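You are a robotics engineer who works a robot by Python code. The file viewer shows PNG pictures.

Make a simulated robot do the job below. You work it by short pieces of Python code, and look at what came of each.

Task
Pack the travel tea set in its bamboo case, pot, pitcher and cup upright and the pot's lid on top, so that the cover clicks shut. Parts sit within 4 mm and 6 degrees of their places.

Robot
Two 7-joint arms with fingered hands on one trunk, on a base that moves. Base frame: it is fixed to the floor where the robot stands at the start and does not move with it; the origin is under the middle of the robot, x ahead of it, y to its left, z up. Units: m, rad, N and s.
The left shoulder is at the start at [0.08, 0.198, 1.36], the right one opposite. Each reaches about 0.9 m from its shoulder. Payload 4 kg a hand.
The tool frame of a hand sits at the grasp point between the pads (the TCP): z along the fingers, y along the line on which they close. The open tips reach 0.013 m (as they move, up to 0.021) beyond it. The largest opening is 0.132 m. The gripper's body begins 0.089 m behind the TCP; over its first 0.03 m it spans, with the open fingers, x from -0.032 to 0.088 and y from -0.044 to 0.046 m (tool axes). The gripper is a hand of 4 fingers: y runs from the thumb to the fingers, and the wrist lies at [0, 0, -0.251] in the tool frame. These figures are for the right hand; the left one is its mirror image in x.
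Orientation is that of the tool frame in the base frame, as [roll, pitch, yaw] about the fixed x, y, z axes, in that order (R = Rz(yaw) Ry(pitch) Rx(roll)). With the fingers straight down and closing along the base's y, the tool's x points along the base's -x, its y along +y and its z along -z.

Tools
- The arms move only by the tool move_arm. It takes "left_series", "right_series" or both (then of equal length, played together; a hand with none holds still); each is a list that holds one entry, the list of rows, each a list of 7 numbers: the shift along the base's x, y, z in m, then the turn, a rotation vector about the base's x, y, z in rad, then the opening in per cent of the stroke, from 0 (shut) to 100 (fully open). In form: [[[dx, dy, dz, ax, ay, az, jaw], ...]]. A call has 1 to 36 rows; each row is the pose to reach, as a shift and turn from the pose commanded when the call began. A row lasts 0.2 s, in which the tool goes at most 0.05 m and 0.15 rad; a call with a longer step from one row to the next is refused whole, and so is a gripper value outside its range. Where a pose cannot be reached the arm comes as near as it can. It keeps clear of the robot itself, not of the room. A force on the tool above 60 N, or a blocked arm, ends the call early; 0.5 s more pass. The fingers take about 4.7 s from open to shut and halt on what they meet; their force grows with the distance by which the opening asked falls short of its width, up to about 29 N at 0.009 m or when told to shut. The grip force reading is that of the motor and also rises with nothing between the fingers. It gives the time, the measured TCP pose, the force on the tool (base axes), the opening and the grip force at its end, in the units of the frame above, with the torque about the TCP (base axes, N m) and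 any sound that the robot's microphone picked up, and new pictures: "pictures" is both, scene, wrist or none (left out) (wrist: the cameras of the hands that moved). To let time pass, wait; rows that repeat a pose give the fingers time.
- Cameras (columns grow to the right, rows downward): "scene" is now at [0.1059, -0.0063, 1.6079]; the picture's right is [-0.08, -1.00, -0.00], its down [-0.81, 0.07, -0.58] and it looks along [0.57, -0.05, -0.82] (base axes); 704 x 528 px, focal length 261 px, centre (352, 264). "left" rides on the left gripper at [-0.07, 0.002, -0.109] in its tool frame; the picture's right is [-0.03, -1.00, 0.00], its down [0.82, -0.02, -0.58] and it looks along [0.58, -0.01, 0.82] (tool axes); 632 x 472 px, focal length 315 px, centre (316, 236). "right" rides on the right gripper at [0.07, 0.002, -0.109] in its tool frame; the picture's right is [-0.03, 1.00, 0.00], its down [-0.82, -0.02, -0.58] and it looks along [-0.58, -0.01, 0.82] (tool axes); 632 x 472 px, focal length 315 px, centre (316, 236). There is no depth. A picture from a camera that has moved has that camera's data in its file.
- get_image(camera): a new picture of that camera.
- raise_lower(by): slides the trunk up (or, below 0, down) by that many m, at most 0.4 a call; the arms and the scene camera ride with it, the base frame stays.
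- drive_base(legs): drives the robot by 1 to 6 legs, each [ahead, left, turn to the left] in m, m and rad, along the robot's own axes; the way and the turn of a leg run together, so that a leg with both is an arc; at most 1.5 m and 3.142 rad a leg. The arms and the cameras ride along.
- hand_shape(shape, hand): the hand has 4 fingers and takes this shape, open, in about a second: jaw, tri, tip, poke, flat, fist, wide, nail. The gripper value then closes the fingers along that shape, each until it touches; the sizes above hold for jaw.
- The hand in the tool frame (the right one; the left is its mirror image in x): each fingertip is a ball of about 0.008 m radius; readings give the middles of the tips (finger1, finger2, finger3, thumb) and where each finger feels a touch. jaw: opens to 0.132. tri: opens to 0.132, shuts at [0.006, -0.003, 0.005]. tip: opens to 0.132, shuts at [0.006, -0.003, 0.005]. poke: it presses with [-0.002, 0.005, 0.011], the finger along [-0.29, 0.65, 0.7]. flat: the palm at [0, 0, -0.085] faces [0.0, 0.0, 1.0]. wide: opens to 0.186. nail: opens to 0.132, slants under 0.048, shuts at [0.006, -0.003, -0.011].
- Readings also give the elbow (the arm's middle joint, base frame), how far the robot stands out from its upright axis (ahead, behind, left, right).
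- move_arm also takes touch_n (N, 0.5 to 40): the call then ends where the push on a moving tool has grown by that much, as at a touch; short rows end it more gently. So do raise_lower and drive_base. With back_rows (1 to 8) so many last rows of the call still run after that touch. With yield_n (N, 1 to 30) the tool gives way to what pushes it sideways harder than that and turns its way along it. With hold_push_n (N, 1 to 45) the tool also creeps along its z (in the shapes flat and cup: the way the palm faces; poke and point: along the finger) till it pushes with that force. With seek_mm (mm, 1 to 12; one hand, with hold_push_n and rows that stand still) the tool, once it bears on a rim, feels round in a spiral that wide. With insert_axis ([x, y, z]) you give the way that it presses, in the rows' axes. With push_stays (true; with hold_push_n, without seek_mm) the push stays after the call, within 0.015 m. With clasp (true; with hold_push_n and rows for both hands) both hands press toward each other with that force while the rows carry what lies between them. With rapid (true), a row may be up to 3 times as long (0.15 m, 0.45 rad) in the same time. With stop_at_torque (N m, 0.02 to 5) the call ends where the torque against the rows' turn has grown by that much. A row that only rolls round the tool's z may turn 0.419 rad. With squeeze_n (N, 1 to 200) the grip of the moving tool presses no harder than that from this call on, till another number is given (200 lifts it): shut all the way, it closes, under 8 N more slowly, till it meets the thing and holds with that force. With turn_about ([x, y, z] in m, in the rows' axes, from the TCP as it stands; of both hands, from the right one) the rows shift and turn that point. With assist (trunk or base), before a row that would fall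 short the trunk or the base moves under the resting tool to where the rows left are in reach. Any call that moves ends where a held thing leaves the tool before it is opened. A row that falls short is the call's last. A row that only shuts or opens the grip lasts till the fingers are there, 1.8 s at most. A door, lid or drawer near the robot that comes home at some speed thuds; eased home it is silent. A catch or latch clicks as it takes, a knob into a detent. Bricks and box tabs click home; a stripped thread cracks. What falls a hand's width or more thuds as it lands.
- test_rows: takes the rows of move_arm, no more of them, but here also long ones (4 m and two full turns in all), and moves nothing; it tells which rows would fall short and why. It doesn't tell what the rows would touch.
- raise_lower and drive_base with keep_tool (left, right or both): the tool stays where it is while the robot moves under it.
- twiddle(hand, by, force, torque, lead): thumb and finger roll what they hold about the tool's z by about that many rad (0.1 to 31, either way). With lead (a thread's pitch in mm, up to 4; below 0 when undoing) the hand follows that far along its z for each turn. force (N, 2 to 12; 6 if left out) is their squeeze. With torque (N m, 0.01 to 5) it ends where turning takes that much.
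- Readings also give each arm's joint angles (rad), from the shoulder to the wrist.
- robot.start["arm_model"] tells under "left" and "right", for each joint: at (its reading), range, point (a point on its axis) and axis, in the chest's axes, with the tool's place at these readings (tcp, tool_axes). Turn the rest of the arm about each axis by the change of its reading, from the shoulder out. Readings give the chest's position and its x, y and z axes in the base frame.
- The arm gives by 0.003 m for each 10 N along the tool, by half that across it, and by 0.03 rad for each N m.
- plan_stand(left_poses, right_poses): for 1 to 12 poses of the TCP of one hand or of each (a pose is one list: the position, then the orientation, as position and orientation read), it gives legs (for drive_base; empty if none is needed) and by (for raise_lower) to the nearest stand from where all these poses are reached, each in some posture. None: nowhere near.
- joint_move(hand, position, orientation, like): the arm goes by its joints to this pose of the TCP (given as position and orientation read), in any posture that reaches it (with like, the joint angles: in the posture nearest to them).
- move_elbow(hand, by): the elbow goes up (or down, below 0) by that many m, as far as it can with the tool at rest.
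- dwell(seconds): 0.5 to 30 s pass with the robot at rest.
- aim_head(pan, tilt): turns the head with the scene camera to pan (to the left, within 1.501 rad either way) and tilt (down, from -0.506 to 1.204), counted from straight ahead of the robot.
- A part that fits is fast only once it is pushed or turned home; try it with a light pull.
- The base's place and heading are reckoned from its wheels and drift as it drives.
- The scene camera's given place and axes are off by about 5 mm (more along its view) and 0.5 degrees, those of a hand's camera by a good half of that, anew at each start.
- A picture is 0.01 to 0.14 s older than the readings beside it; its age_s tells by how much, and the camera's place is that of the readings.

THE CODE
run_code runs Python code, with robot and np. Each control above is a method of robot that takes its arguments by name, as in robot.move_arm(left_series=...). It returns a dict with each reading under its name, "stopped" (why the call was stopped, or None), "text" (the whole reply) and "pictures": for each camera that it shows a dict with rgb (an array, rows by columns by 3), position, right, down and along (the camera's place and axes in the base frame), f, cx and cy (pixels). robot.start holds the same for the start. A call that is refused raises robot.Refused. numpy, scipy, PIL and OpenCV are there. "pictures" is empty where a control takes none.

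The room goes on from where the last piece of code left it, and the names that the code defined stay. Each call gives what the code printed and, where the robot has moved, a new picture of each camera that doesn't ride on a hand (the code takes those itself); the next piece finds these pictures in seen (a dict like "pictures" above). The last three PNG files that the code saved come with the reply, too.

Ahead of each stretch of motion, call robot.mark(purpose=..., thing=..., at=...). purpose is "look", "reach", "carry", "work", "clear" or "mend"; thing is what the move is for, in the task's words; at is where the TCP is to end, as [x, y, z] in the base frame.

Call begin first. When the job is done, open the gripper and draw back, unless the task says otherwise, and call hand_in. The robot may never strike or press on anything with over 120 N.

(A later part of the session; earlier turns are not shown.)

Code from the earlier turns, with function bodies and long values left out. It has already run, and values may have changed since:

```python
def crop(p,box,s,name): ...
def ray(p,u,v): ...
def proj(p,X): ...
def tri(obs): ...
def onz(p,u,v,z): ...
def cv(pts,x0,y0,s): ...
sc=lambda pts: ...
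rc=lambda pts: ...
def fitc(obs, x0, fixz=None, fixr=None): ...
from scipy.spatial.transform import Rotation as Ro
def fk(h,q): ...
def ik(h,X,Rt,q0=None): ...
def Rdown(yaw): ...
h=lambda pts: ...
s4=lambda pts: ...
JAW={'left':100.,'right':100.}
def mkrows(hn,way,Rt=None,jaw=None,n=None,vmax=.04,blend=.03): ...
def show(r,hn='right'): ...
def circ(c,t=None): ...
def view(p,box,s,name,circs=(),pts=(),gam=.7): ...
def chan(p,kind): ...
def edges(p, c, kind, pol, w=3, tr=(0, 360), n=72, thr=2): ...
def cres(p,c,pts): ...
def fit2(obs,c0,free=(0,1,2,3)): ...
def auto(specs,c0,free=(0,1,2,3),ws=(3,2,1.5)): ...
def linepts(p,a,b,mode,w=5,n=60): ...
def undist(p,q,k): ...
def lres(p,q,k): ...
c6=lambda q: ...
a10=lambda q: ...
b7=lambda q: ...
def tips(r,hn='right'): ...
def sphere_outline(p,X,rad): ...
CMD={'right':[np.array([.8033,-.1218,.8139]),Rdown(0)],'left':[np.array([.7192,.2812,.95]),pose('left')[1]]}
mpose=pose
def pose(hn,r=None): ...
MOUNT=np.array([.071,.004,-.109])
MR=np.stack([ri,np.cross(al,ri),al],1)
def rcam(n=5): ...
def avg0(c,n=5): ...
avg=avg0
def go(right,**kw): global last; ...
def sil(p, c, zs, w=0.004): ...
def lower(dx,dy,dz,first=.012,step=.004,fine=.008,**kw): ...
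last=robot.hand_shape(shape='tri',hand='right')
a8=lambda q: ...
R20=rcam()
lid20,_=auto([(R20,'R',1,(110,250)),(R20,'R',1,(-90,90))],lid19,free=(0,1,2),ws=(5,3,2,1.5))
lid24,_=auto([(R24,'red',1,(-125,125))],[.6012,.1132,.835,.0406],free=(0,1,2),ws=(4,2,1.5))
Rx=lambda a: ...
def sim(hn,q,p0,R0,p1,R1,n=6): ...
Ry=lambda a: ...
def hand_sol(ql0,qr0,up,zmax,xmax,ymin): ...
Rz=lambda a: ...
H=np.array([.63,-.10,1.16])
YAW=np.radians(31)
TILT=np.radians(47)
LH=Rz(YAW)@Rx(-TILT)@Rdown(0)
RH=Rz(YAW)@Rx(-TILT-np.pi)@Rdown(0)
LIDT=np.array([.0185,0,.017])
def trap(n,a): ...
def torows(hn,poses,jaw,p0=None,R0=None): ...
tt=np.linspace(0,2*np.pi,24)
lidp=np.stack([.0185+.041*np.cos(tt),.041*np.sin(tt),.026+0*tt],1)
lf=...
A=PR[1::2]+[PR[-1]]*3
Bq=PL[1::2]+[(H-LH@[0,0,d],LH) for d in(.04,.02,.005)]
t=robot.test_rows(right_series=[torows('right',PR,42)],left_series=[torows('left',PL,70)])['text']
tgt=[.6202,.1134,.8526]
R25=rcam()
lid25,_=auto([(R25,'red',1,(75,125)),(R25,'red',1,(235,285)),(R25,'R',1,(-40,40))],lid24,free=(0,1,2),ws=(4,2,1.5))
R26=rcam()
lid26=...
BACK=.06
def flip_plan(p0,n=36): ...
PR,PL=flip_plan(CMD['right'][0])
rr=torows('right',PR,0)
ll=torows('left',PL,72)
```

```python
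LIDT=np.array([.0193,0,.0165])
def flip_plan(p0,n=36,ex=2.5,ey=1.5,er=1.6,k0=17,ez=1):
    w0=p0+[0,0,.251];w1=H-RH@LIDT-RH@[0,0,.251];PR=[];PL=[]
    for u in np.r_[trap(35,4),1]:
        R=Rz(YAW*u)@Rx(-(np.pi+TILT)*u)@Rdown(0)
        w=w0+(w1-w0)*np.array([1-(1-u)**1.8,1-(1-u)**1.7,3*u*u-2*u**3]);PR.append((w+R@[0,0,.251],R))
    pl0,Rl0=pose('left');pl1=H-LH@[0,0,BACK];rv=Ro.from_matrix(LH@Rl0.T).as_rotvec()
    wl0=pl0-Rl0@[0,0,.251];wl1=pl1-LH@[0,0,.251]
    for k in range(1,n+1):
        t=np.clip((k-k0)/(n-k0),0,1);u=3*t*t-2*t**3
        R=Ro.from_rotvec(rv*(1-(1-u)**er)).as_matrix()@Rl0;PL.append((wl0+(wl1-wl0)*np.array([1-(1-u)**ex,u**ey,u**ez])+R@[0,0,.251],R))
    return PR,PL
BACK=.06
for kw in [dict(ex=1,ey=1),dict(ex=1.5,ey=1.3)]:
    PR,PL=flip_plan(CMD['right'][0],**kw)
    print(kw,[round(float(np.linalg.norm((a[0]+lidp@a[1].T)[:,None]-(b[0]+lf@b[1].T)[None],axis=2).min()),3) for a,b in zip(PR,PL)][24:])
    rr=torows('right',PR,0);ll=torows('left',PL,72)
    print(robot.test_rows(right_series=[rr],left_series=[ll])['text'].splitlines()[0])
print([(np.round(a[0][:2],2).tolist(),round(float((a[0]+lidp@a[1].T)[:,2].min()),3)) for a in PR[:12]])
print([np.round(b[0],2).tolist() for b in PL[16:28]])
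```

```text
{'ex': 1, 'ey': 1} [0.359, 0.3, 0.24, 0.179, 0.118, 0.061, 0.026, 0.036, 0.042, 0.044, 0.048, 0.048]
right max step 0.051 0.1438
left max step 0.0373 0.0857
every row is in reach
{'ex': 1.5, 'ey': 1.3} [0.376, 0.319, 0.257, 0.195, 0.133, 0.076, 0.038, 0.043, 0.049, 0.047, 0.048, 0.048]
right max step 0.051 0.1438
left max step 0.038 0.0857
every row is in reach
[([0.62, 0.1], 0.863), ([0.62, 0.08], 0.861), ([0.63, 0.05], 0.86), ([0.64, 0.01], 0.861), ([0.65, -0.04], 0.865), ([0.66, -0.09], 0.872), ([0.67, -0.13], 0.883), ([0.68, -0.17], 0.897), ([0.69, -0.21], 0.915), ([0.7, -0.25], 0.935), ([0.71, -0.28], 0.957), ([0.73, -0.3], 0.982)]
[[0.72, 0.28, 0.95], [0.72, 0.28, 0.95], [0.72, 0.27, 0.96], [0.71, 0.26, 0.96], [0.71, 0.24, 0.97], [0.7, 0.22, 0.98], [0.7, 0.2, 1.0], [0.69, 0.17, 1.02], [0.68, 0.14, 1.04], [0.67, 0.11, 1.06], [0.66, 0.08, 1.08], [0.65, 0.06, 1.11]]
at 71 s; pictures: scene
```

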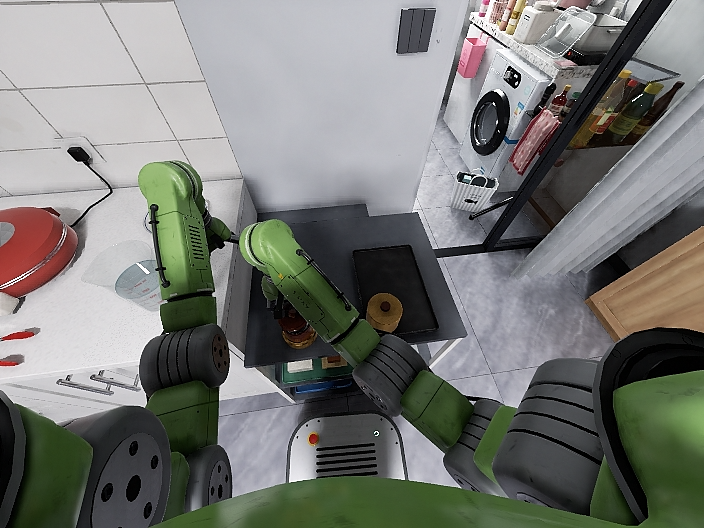

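```python
def flip_plan(p0,n=36,ex=1.8,ey=1.5,er=1.6,k0=17,ez=1):
    w0=p0+[0,0,.251];w1=H-RH@LIDT-RH@[0,0,.251];PR=[];PL=[]
    for u in np.r_[trap(35,4),1]:
        R=Rz(YAW*u)@Rx(-(np.pi+TILT)*u)@Rdown(0)
        w=w0+(w1-w0)*np.array([1-(1-u)**1.8,1-(1-u)**1.45,3*u*u-2*u**3]);PR.append((w+R@[0,0,.251],R))
    pl0,Rl0=pose('left');pl1=H-LH@[0,0,BACK];rv=Ro.from_matrix(LH@Rl0.T).as_rotvec()
    wl0=pl0-Rl0@[0,0,.251];wl1=pl1-LH@[0,0,.251]
    for k in range(1,n+1):
        t=np.clip((k-k0)/(n-k0),0,1);u=3*t*t-2*t**3
        R=Ro.from_rotvec(rv*(1-(1-u)**er)).as_matrix()@Rl0;PL.append((wl0+(wl1-wl0)*np.array([1-(1-u)**ex,u**ey,u**ez])+R@[0,0,.251],R))
    return PR,PL
def go2(right=None,left=None,**kw):
    global last
    a={k+'_series':[v] for k,v in(('right',right),('left',left)) if v is not None}
    last=robot.move_arm(**a,**kw)
    for hn,rows in(('right',right),('left',left)):
        if rows is None: continue
        JAW[hn]=rows[-1][6]
        if last['stopped'] is None:
            CMD[hn][0]=CMD[hn][0]+rows[-1][:3];CMD[hn][1]=Ro.from_rotvec(rows[-1][3:6]).as_matrix()@CMD[hn][1]
        else: CMD[hn][0]=np.array(last[hn+'_position'])
        show(last,hn);print('  cmd',np.round(CMD[hn][0],4),'rot err',Ro.from_matrix(mpose(hn,last)[1]@CMD[hn][1].T).as_rotvec().round(4))
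    return last
ok=False
for kw in [dict(ex=1.8,ey=1.5),dict(ex=1.6,ey=1.4),dict(ex=1.5,ey=1.3)]:
    PR,PL=flip_plan(CMD['right'][0],**kw)
    cl=min(float(np.linalg.norm((a[0]+lidp@a[1].T)[:,None]-(b[0]+lf@b[1].T)[None],axis=2).min()) for a,b in zip(PR,PL))
    rr=torows('right',PR,0);ll=torows('left',PL,72)
    t=robot.test_rows(right_series=[rr],left_series=[ll])['text'].splitlines()[0];print(kw,cl,t)
    if 'every row' in t and cl>.035: ok=True;break
if ok:
    robot.mark(purpose='carry',thing="pot's lid",at=[float(x) for x in PR[-1][0]])
    go2(rr,ll)
    RD27=last;R27=avg('right');L27=avg('left');S27=avg('scene')
    view(R27,(0,0,632,472),2,'r.png');view(L27,(0,0,632,472),2,'l.png')
```

```text
right max step 0.0486 0.1438
left max step 0.0379 0.0857
{'ex': 1.8, 'ey': 1.5} 0.04103764738039811 left hand would fall short: row 24, 25, 26, 27, 28 (row 24: joint 3, 6 at its end (1 is at the shoulder); short by 0.023 m and 0.052 rad; another posture of the arm reaches the last pose; with assist the robot looks for a place from which the rows are in reach)
right max step 0.0486 0.1438
left max step 0.038 0.0857
{'ex': 1.6, 'ey': 1.4} 0.03770824357912625 every row is in reach
stopped None t 79.6 pos [0.6503, -0.0991, 1.1499] ori [0.818, -0.001, -2.6] F [-0.1, 0.2, -0.2] M [-0.01, 0.03, 0.0] w 0.0105 g 11.4
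   right_touch [[0.0195, 0.0089, 0.0048], None, None, [0.0199, -0.0106, 0.0056]]
   left joints allow a turn about the tool's z of [1.571, -4.363]
   right joints allow a turn about the tool's z of [2.269, -4.189]
  cmd [ 0.6528 -0.1004  1.1487] rot err [0.0015 0.002  0.0005]
stopped None t 79.6 pos [0.6067, -0.0616, 1.2015] ori [-2.326, -0.001, -2.601] F [-0.6, 0.4, 0.4] M [0.01, 0.0, 0.03] w 0.0945 g 0.0
   right_touch [[0.0195, 0.0089, 0.0048], None, None, [0.0199, -0.0106, 0.0056]]
   left joints allow a turn about the tool's z of [1.571, -4.363]
   right joints allow a turn about the tool's z of [2.269, -4.189]
  cmd [ 0.6074 -0.0624  1.2009] rot err [ 0.0035  0.0033 -0.0005]
at 80 s; pictures: scene, r.png, l.png
```

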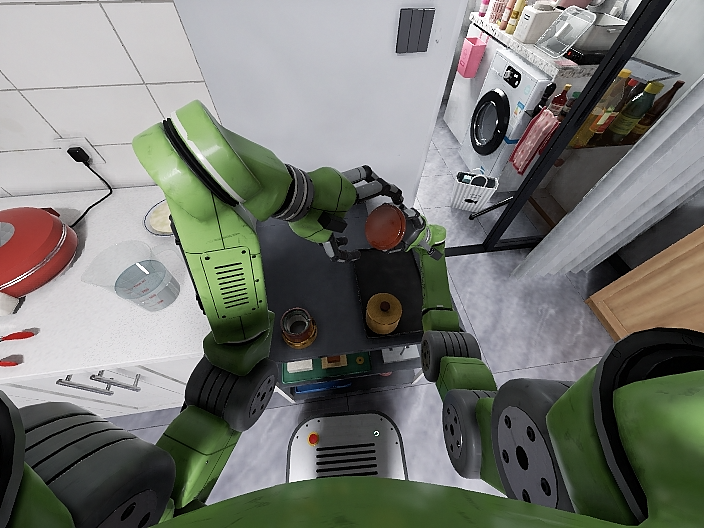

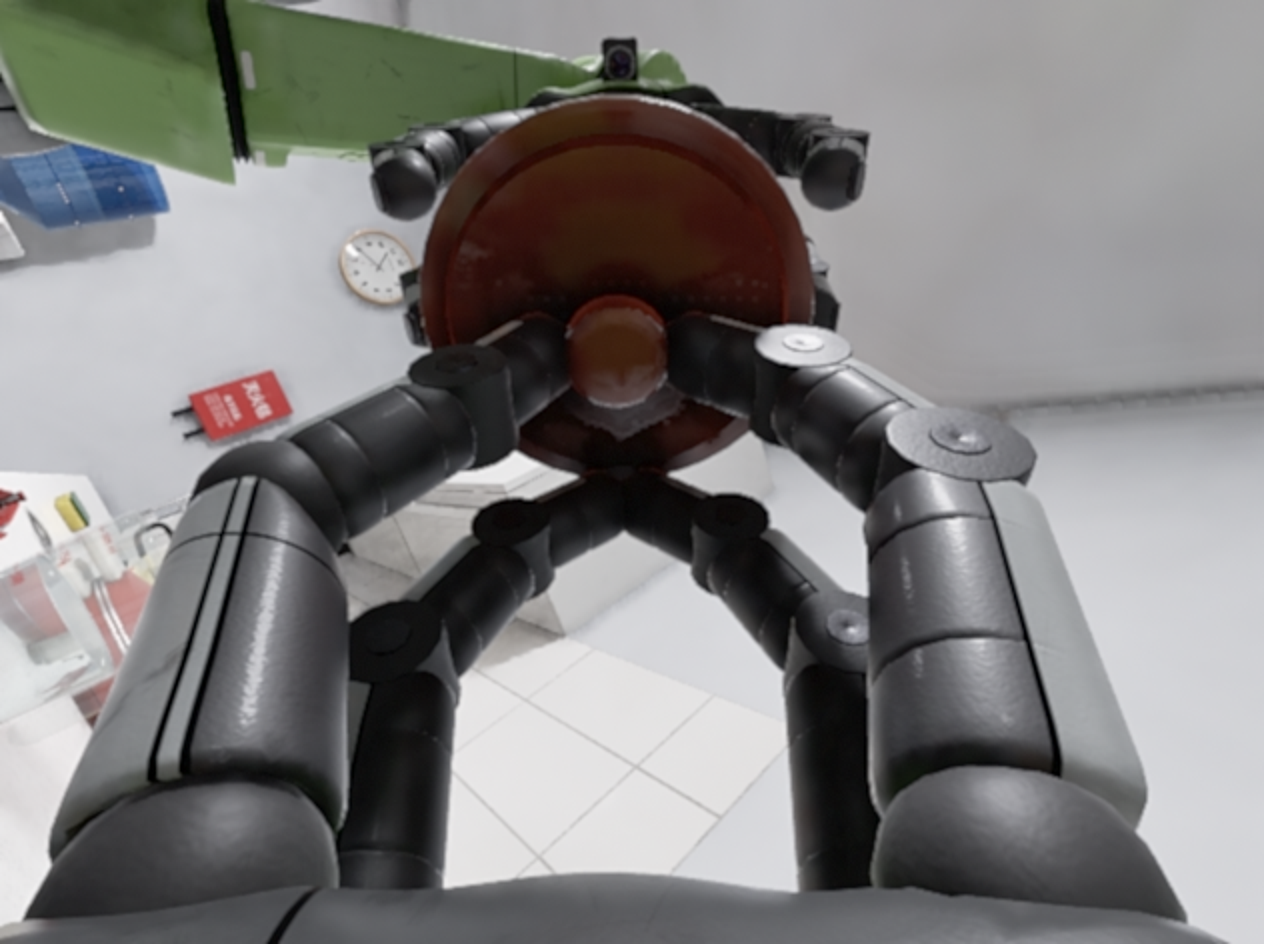

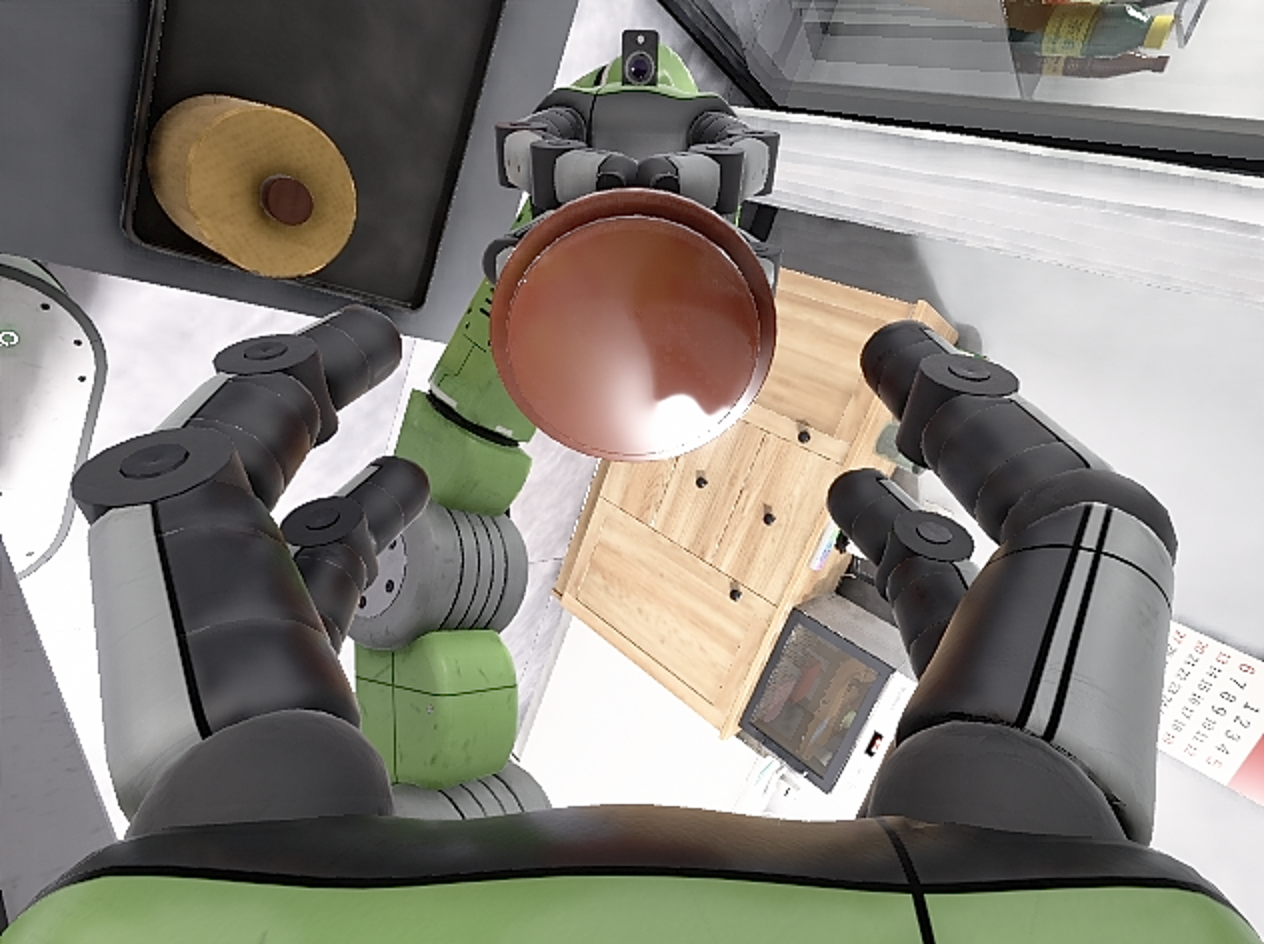

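```python
al=np.array([.577,-.016,.8166]);al/=np.linalg.norm(al);ri=np.array([-.0262,-.9997,-.0012]);ri-=al*(ri@al);ri/=np.linalg.norm(ri)
ML=np.stack([ri,np.cross(al,ri),al],1);MOUNTL=np.array([-.07,.002,-.109])
def tcam(p,hn,t=np.zeros(3),R=None):
    p=dict(p);R=Rdown(0) if R is None else R;A=R@(MR if hn=='right' else ML);p['position']=t+R@(MOUNT if hn=='right' else MOUNTL)
    p['right'],p['down'],p['along']=A[:,0],A[:,1],A[:,2];p['tcp']=np.array(t,float);p['R']=R;return p
Lt=tcam(L27,'left');Rt=tcam(R27,'right')
lr,_=auto([(Rt,'red',1,(90,270)),(Rt,'lum',-1,(-50,-20)),(Rt,'lum',-1,(20,50))],[-.02,0,-.0164,.0406],free=(0,1,2),ws=(4,2,1.5))
l_,_=auto([(Lt,'red',1,(-100,140))],[0,0,-.06,.0403],free=(0,1,2),ws=(6,3,2,1.5))
TL=np.array(RD27['left_fingertips'])@Rdown(0).T;print(TL)
TL=np.sign(TL)*[.018,np.abs(TL[:,1]).mean(),.005]
view(Lt,(150,80,490,290),4,'l.png',[l_],pts=np.concatenate([sphere_outline(Lt,X,.008) for X in TL]),gam=.8)
# left tips as the right camera should see them
TW=CMD['left'][0]+(TL@Rdown(0))@CMD['left'][1].T;TR=((TW-CMD['right'][0])@CMD['right'][1])@Rdown(0).T
view(Rt,(170,10,450,250),5,'r.png',[lr],pts=np.concatenate([sphere_outline(Rt,X,.008) for X in TR]))
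```

```text
[-0.0205 -0.0003 -0.0174  0.0406] med 0.1 n 194
[-0.0031 -0.0003 -0.0578  0.0403] med 0.19 n 62
[[ 0.018   0.0562 -0.0044]
 [-0.0179  0.0566 -0.0054]
 [-0.0181 -0.0568 -0.0055]
 [ 0.0179 -0.0545 -0.0061]]
at 80 s; pictures: l.png, r.png
```

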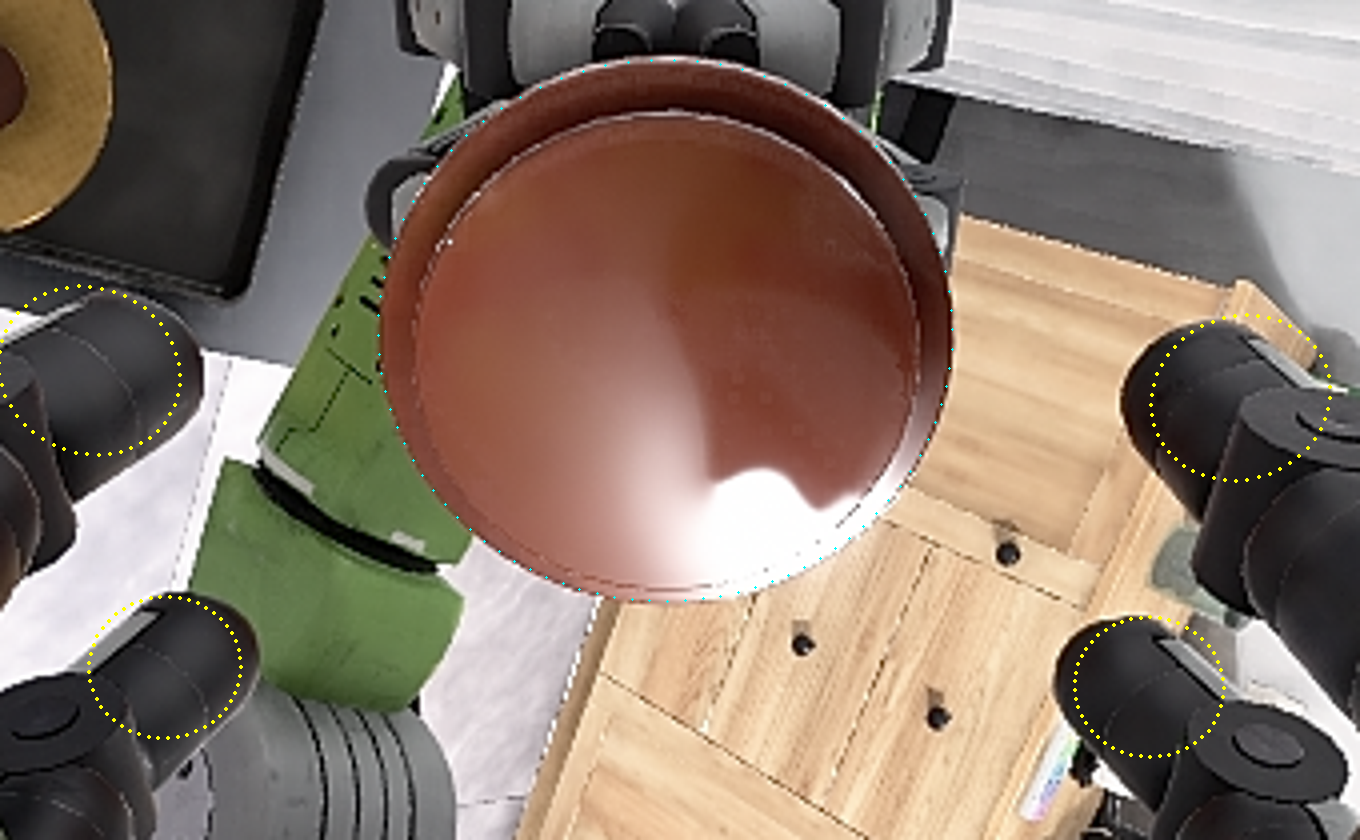

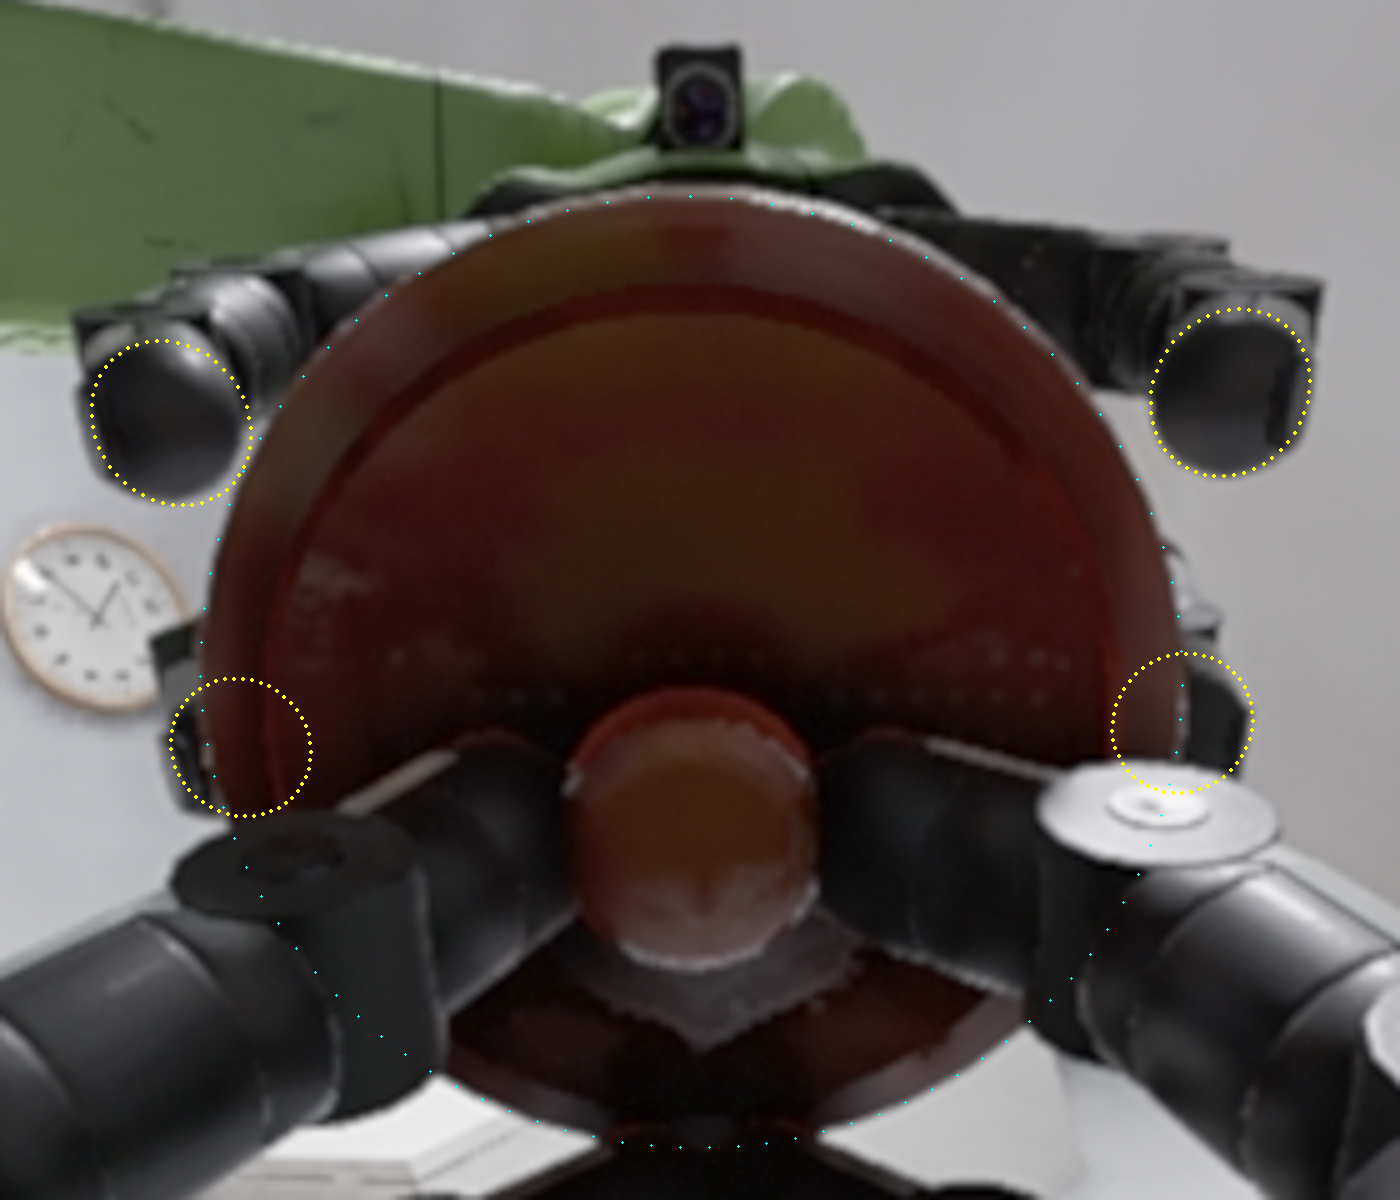

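```python
MOUNTL=np.array([-.073,.0019,-.1149])
tgt=CMD['left'][0]+LH@[0,0,.050]
robot.mark(purpose='reach',thing="pot's lid",at=[float(x) for x in tgt])
go2(left=mkrows('left',[tgt],None,jaw=62,n=6))
RD28=last;R28=avg('right');L28=avg('left')
def handview(Rp,Lp,rd):
    Lt=tcam(Lp,'left');Rt=tcam(Rp,'right')
    lr,_=auto([(Rt,'red',1,(125,235)),(Rt,'lum',-1,(-50,-20)),(Rt,'lum',-1,(20,50))],[-.02,0,-.0164,.0406],free=(0,1,2),ws=(4,2,1.5))
    l_,_=auto([(Lt,'red',1,(-100,140))],[0,0,-.002,.0403],free=(0,1,2),ws=(6,3,2,1.5))
    TL=np.array(rd['left_fingertips'])@Rdown(0).T
    TL=np.sign(TL)*[.018,np.abs(TL[:,1]).mean(),.005]
    view(Lt,(150,100,490,330),4,'l.png',[l_],pts=np.concatenate([sphere_outline(Lt,X,.008) for X in TL]),gam=.8)
    TW=CMD['left'][0]+(TL@Rdown(0))@CMD['left'][1].T;TR=((TW-CMD['right'][0])@CMD['right'][1])@Rdown(0).T;print(TR)
    view(Rt,(130,10,490,250),4,'r.png',[lr],pts=np.concatenate([sphere_outline(Rt,X,.008) for X in TR]))
handview(R28,L28,RD28)
```

```text
stopped None t 81.1 pos [0.625, -0.0935, 1.1669] ori [-2.326, -0.001, -2.601] F [-1.1, -1.1, 0.1] M [-0.01, -0.02, 0.0] w 0.0804 g 0.0
   right_touch [[0.0183, 0.0094, 0.0053], None, None, [0.0196, -0.01, 0.0052]]
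   left joints allow a turn about the tool's z of [1.745, -4.363]
  cmd [ 0.6262 -0.0937  1.1668] rot err [ 0.0035  0.0033 -0.0005]
[-0.0205 -0.0003 -0.0173  0.0406] med 0.1 n 194
[-0.0001 -0.0002 -0.0023  0.0403] med 0.66 n 52
[[-0.0013   -0.049075 -0.0215  ]
 [-0.0373   -0.049075 -0.0215  ]
 [-0.0373    0.049075 -0.0215  ]
 [-0.0013    0.049075 -0.0215  ]]
at 81 s; pictures: scene, l.png, r.png
```

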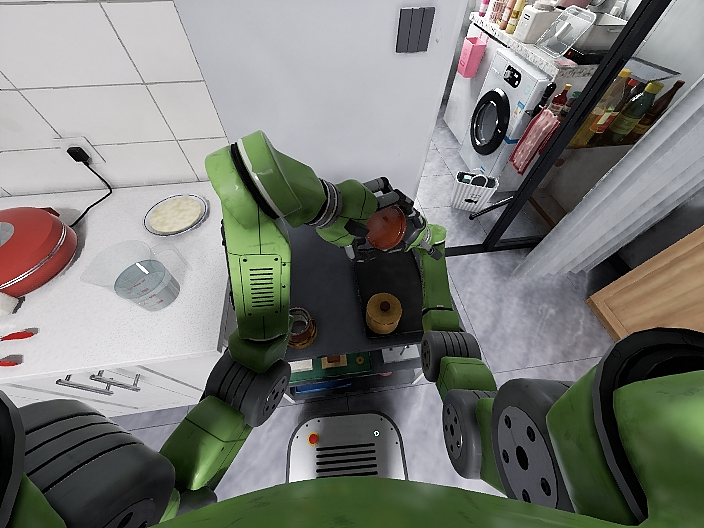

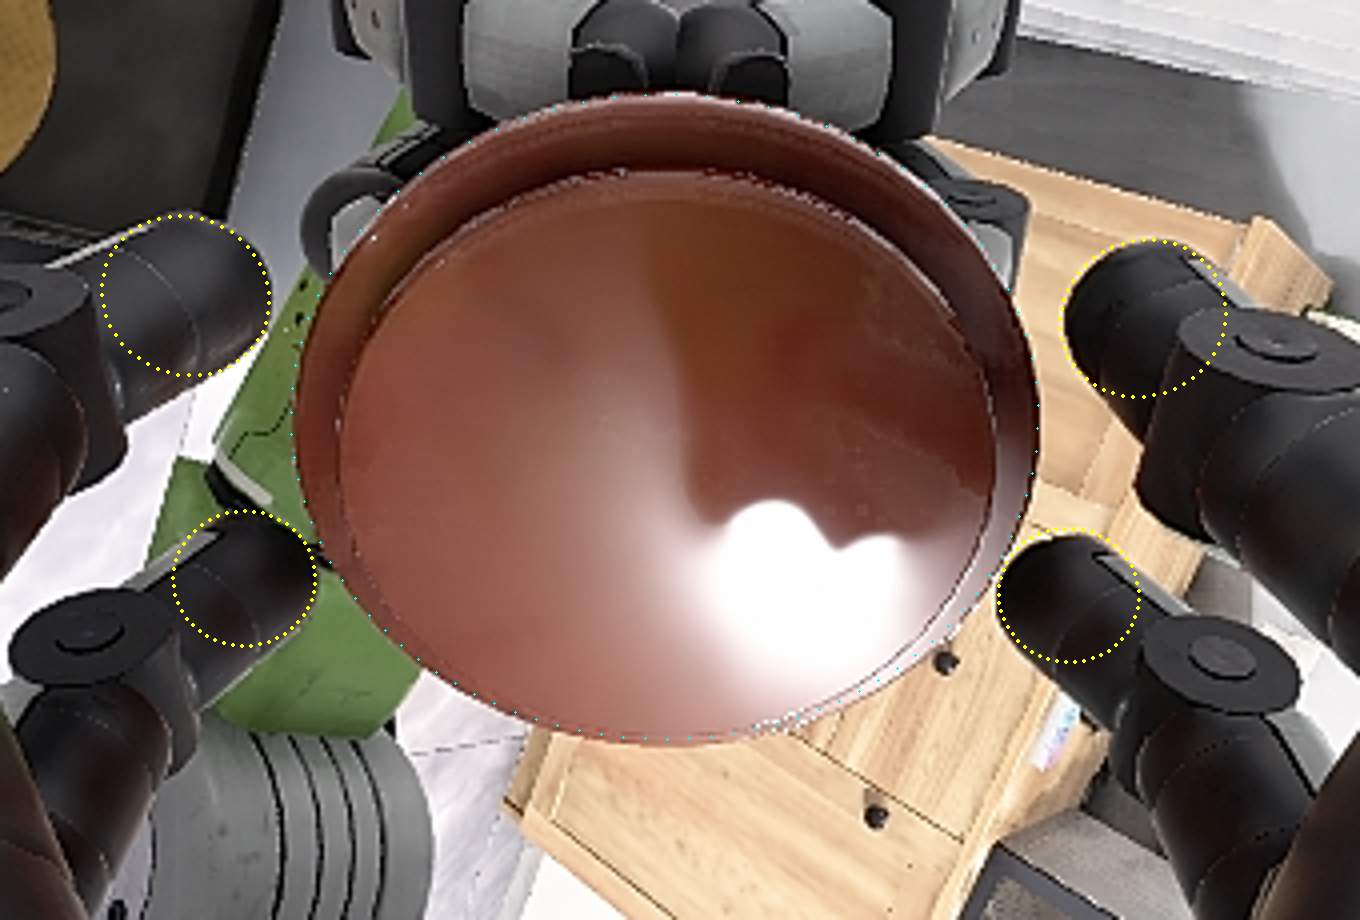

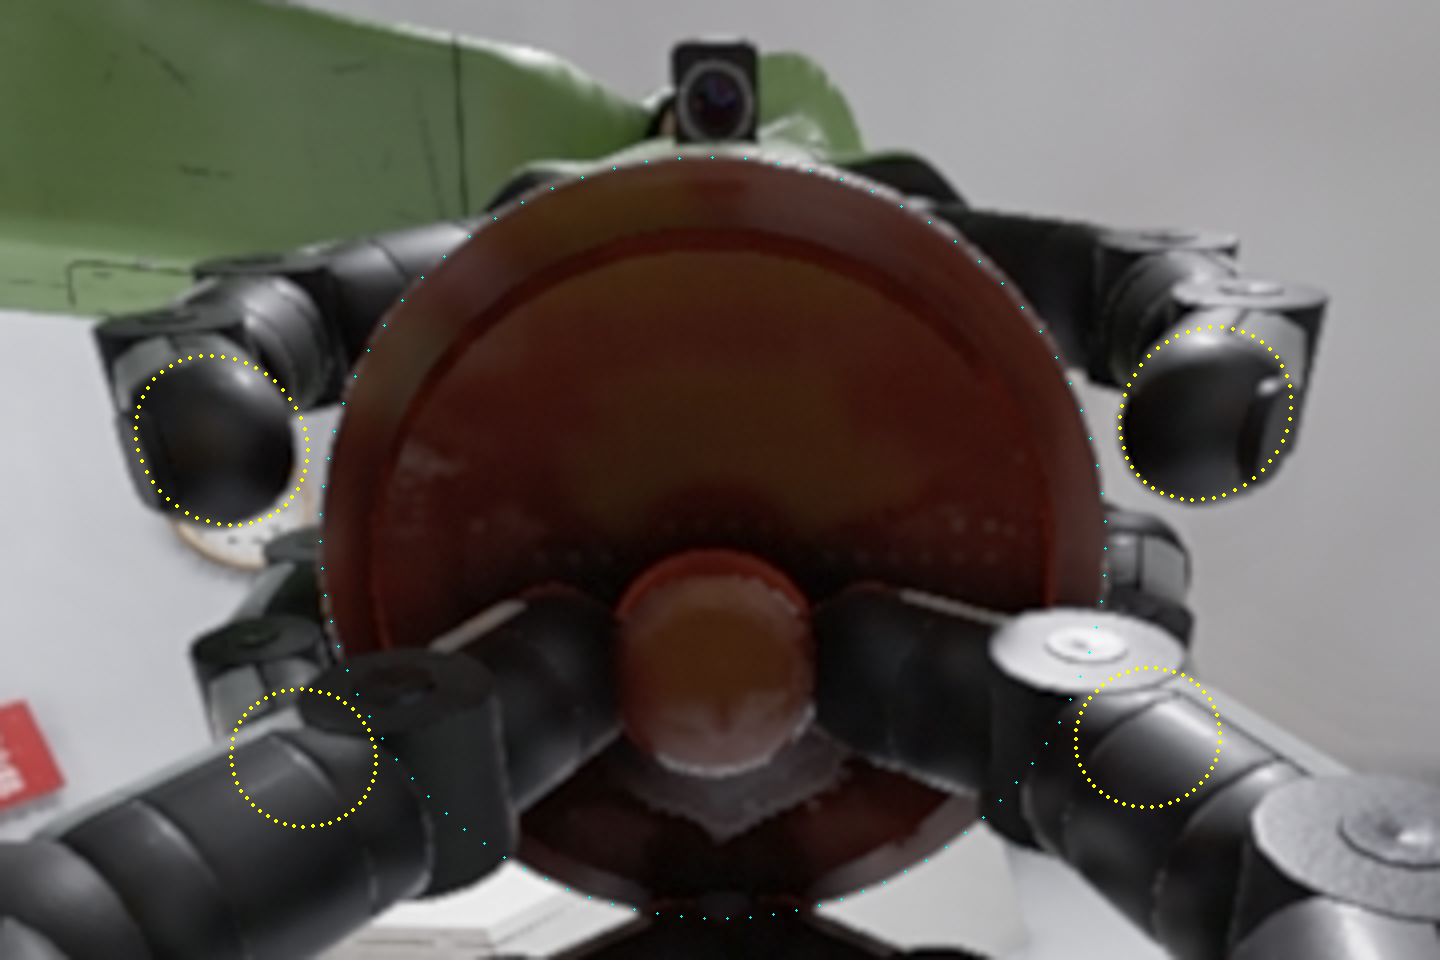

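```python
go2(left=[[0,0,0,0,0,0,0],[0,0,0,0,0,0,0]],squeeze_n=10);print(last['left_fingertips']);show(last)
RD29=last;R29=avg('right');L29=avg('left');handview(R29,L29,RD29)
```

```text
stopped None t 82.6 pos [0.6249, -0.0934, 1.1669] ori [-2.326, -0.001, -2.601] F [-0.2, 0.6, -0.7] M [0.02, -0.03, 0.04] w 0.0681 g 9.6
   left_mean force [-0.17, 0.02, 0.09]
   left_touch [[-0.0166, 0.036, 0.0048], [0.0171, 0.0371, 0.0052], [0.0172, -0.0381, 0.005], [-0.0168, -0.0375, 0.0054]]
   right_mean force [-0.12, -0.19, -1.0]
   right_touch [[0.0187, 0.0092, 0.0049], None, None, [0.0185, -0.01, 0.005]]
   left joints allow a turn about the tool's z of [1.745, -4.363]
  cmd [ 0.6262 -0.0937  1.1668] rot err [ 0.0035  0.0033 -0.0005]
[[-0.0179, 0.0402, 0.004], [0.0179, 0.0424, 0.0047], [0.017, -0.0424, 0.0047], [-0.0186, -0.0423, 0.0054]]
stopped None t 82.6 pos [0.6504, -0.0993, 1.1498] ori [0.818, -0.001, -2.6] F [1.2, -0.4, -1.0] M [-0.01, -0.03, 0.03] w 0.0105 g 12.0
   left_mean force [-0.17, 0.02, 0.09]
   left_touch [[-0.0166, 0.036, 0.0048], [0.0171, 0.0371, 0.0052], [0.0172, -0.0381, 0.005], [-0.0168, -0.0375, 0.0054]]
   right_mean force [-0.12, -0.19, -1.0]
   right_touch [[0.0187, 0.0092, 0.0049], None, None, [0.0185, -0.01, 0.005]]
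   left joints allow a turn about the tool's z of [1.745, -4.363]
[-0.0205 -0.0003 -0.0175  0.0406] med 0.1 n 193
[-0.0004 -0.0002 -0.0038  0.0403] med 0.43 n 47
[[-0.0013   -0.041825 -0.0215  ]
 [-0.0373   -0.041825 -0.0215  ]
 [-0.0373    0.041825 -0.0215  ]
 [-0.0013    0.041825 -0.0215  ]]
at 83 s; pictures: scene, l.png, r.png
```

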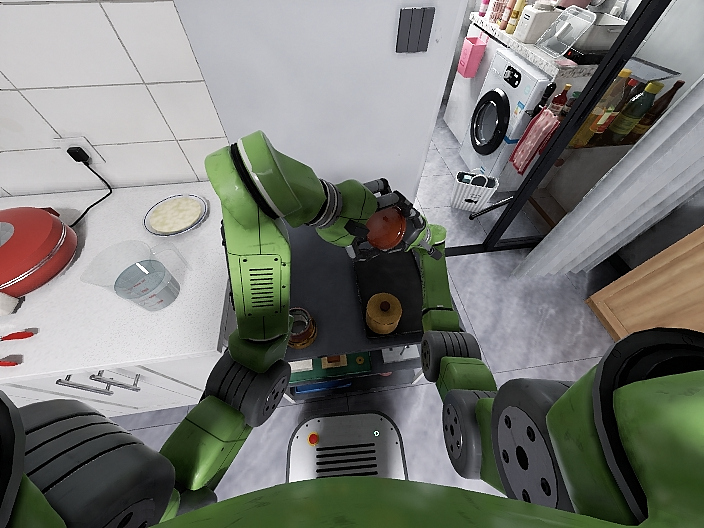

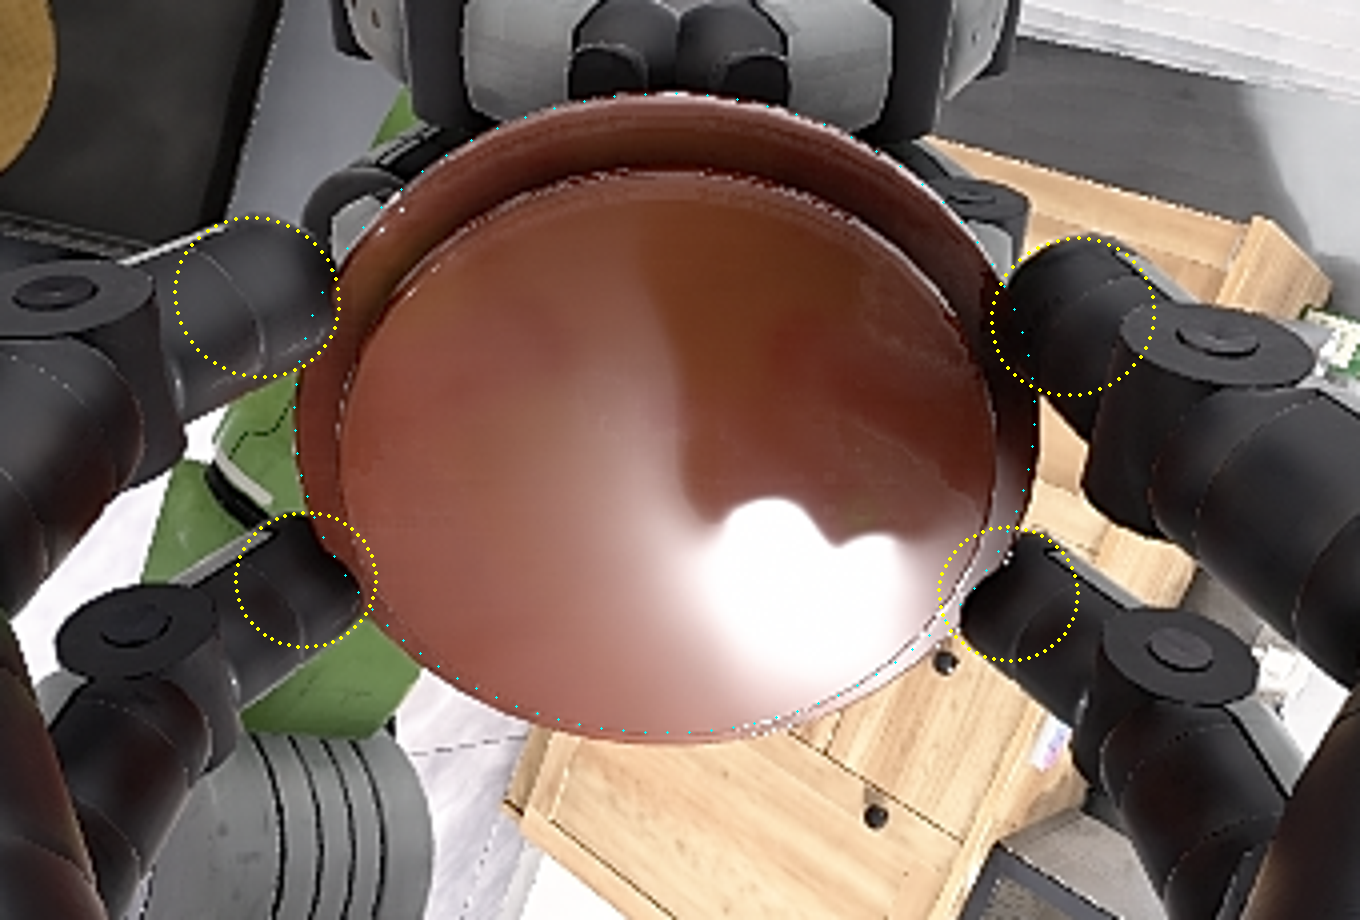

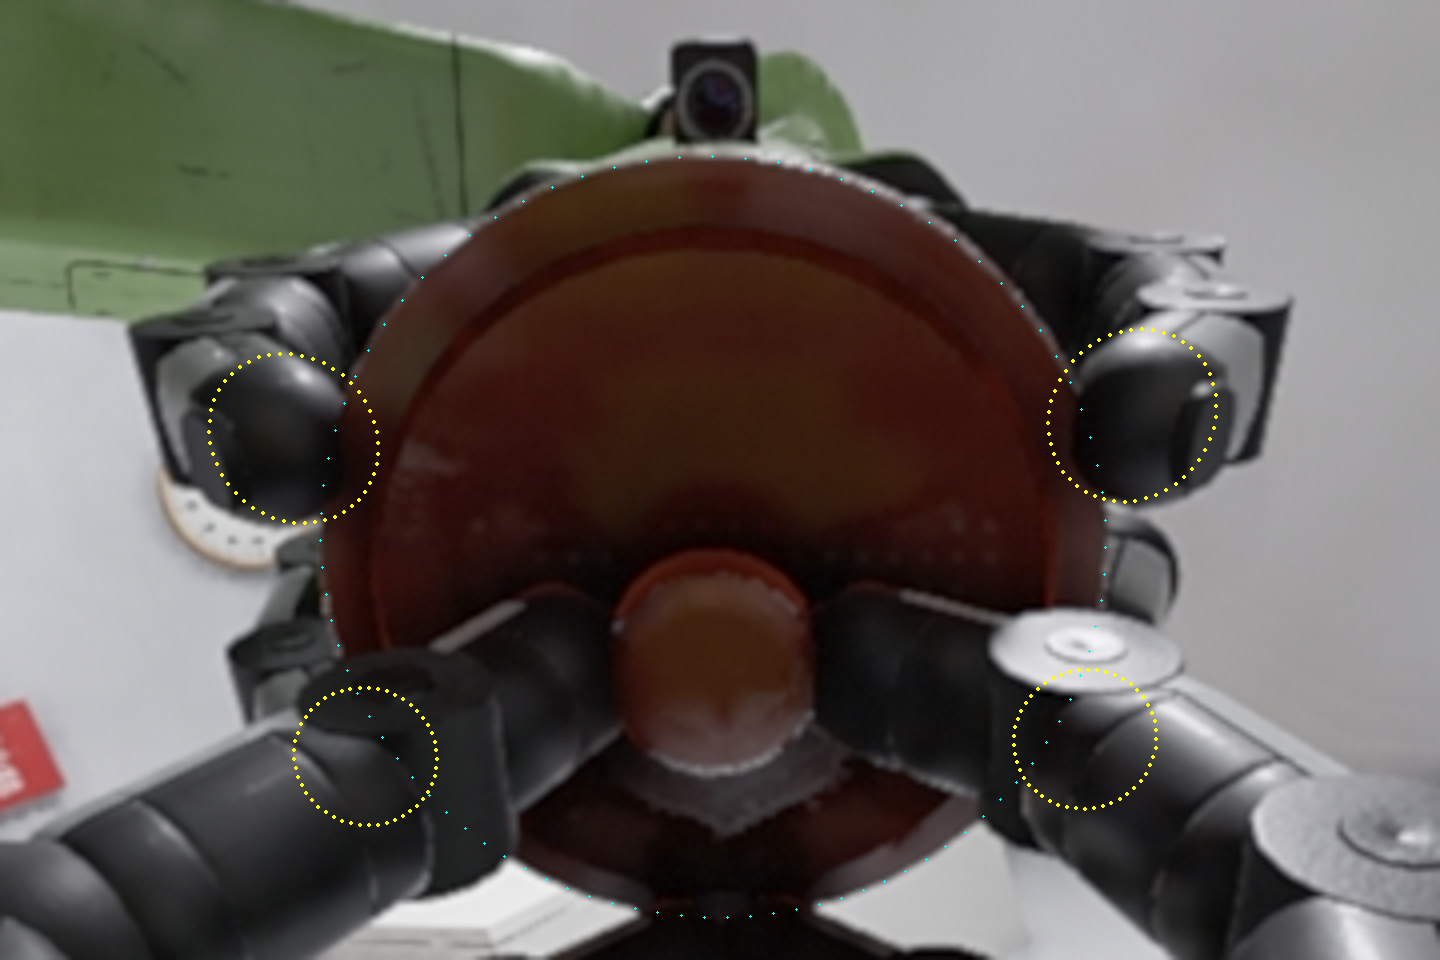

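```python
robot.mark(purpose='clear',thing="pot's lid",at=[float(x) for x in CMD['right'][0]])
go2(right=[[0,0,0,0,0,0,27]])
L30=avg('left');Lt=tcam(L30,'left')
l30,_=auto([(Lt,'red',1,(-50,50)),(Lt,'red',1,(80,100)),(Lt,'red',1,(125,165))],[0,0,-.002,.0403],free=(0,1,2),ws=(4,2,1.5))
view(Lt,(150,100,490,330),4,'l.png',[l30],gam=.8)
LP=np.array([.602,.113,.862]);LYAW=np.radians(30);RP=np.array([.625,-.135,.885]);RYAW=np.radians(90)
def back_plan(n=36):
    pr0,_=pose('right');w0=pr0-RH@[0,0,.251];w1=RP+[0,0,.251];PR=[];PL=[]
    for u in np.r_[0,trap(35,3)]:
        R=Rz(YAW*(1-u))@Rx(-(np.pi+TILT)*(1-u))@Rdown(RYAW*u)
        w=w0+(w1-w0)*np.array([u**2,u**2,3*u*u-2*u**3]);PR.append((w+R@[0,0,.251],R))
    return PR
PR=back_plan();rr=torows('right',PR,92)
print(max(np.linalg.norm(Ro.from_matrix(b[1]@a[1].T).as_rotvec()) for a,b in zip(PR,PR[1:])))
print(robot.test_rows(right_series=[rr])['text'])
```

```text
stopped None t 84.5 pos [0.6504, -0.0993, 1.1501] ori [0.818, -0.001, -2.6] F [-0.6, 0.0, 0.1] M [-0.01, -0.02, -0.01] w 0.03 g 0.1
   left_mean force [-0.13, 0.27, 0.09]
   left_touch [[-0.0175, 0.0366, 0.0052], [0.0165, 0.0366, 0.0053], [0.0165, -0.0379, 0.0051], [-0.0158, -0.0377, 0.0053]]
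   right_mean force [0.25, -0.43, -0.32]
   right joints allow a turn about the tool's z of [2.269, -4.189]
  cmd [ 0.6528 -0.1004  1.1487] rot err [0.0015 0.002  0.0005]
[ 0.0004 -0.001  -0.0007  0.0403] med 0.26 n 197
right max step 0.0388 0.2196
0.14028523646517452
right hand would fall short: row 33, 34, 35, 36 (row 33: the arm would meet the other arm; short by 0.027 m and 0.122 rad; the last pose is in reach with the trunk moved by 0.05 m; with assist the robot looks for a place from which the rows are in reach)
right fingertips at the last pose, as now bent (base frame): [[0.607, -0.153, 0.884], [0.61, -0.117, 0.884], [0.638, -0.117, 0.884], [0.643, -0.154, 0.883]]
at 85 s; pictures: scene, l.png
```

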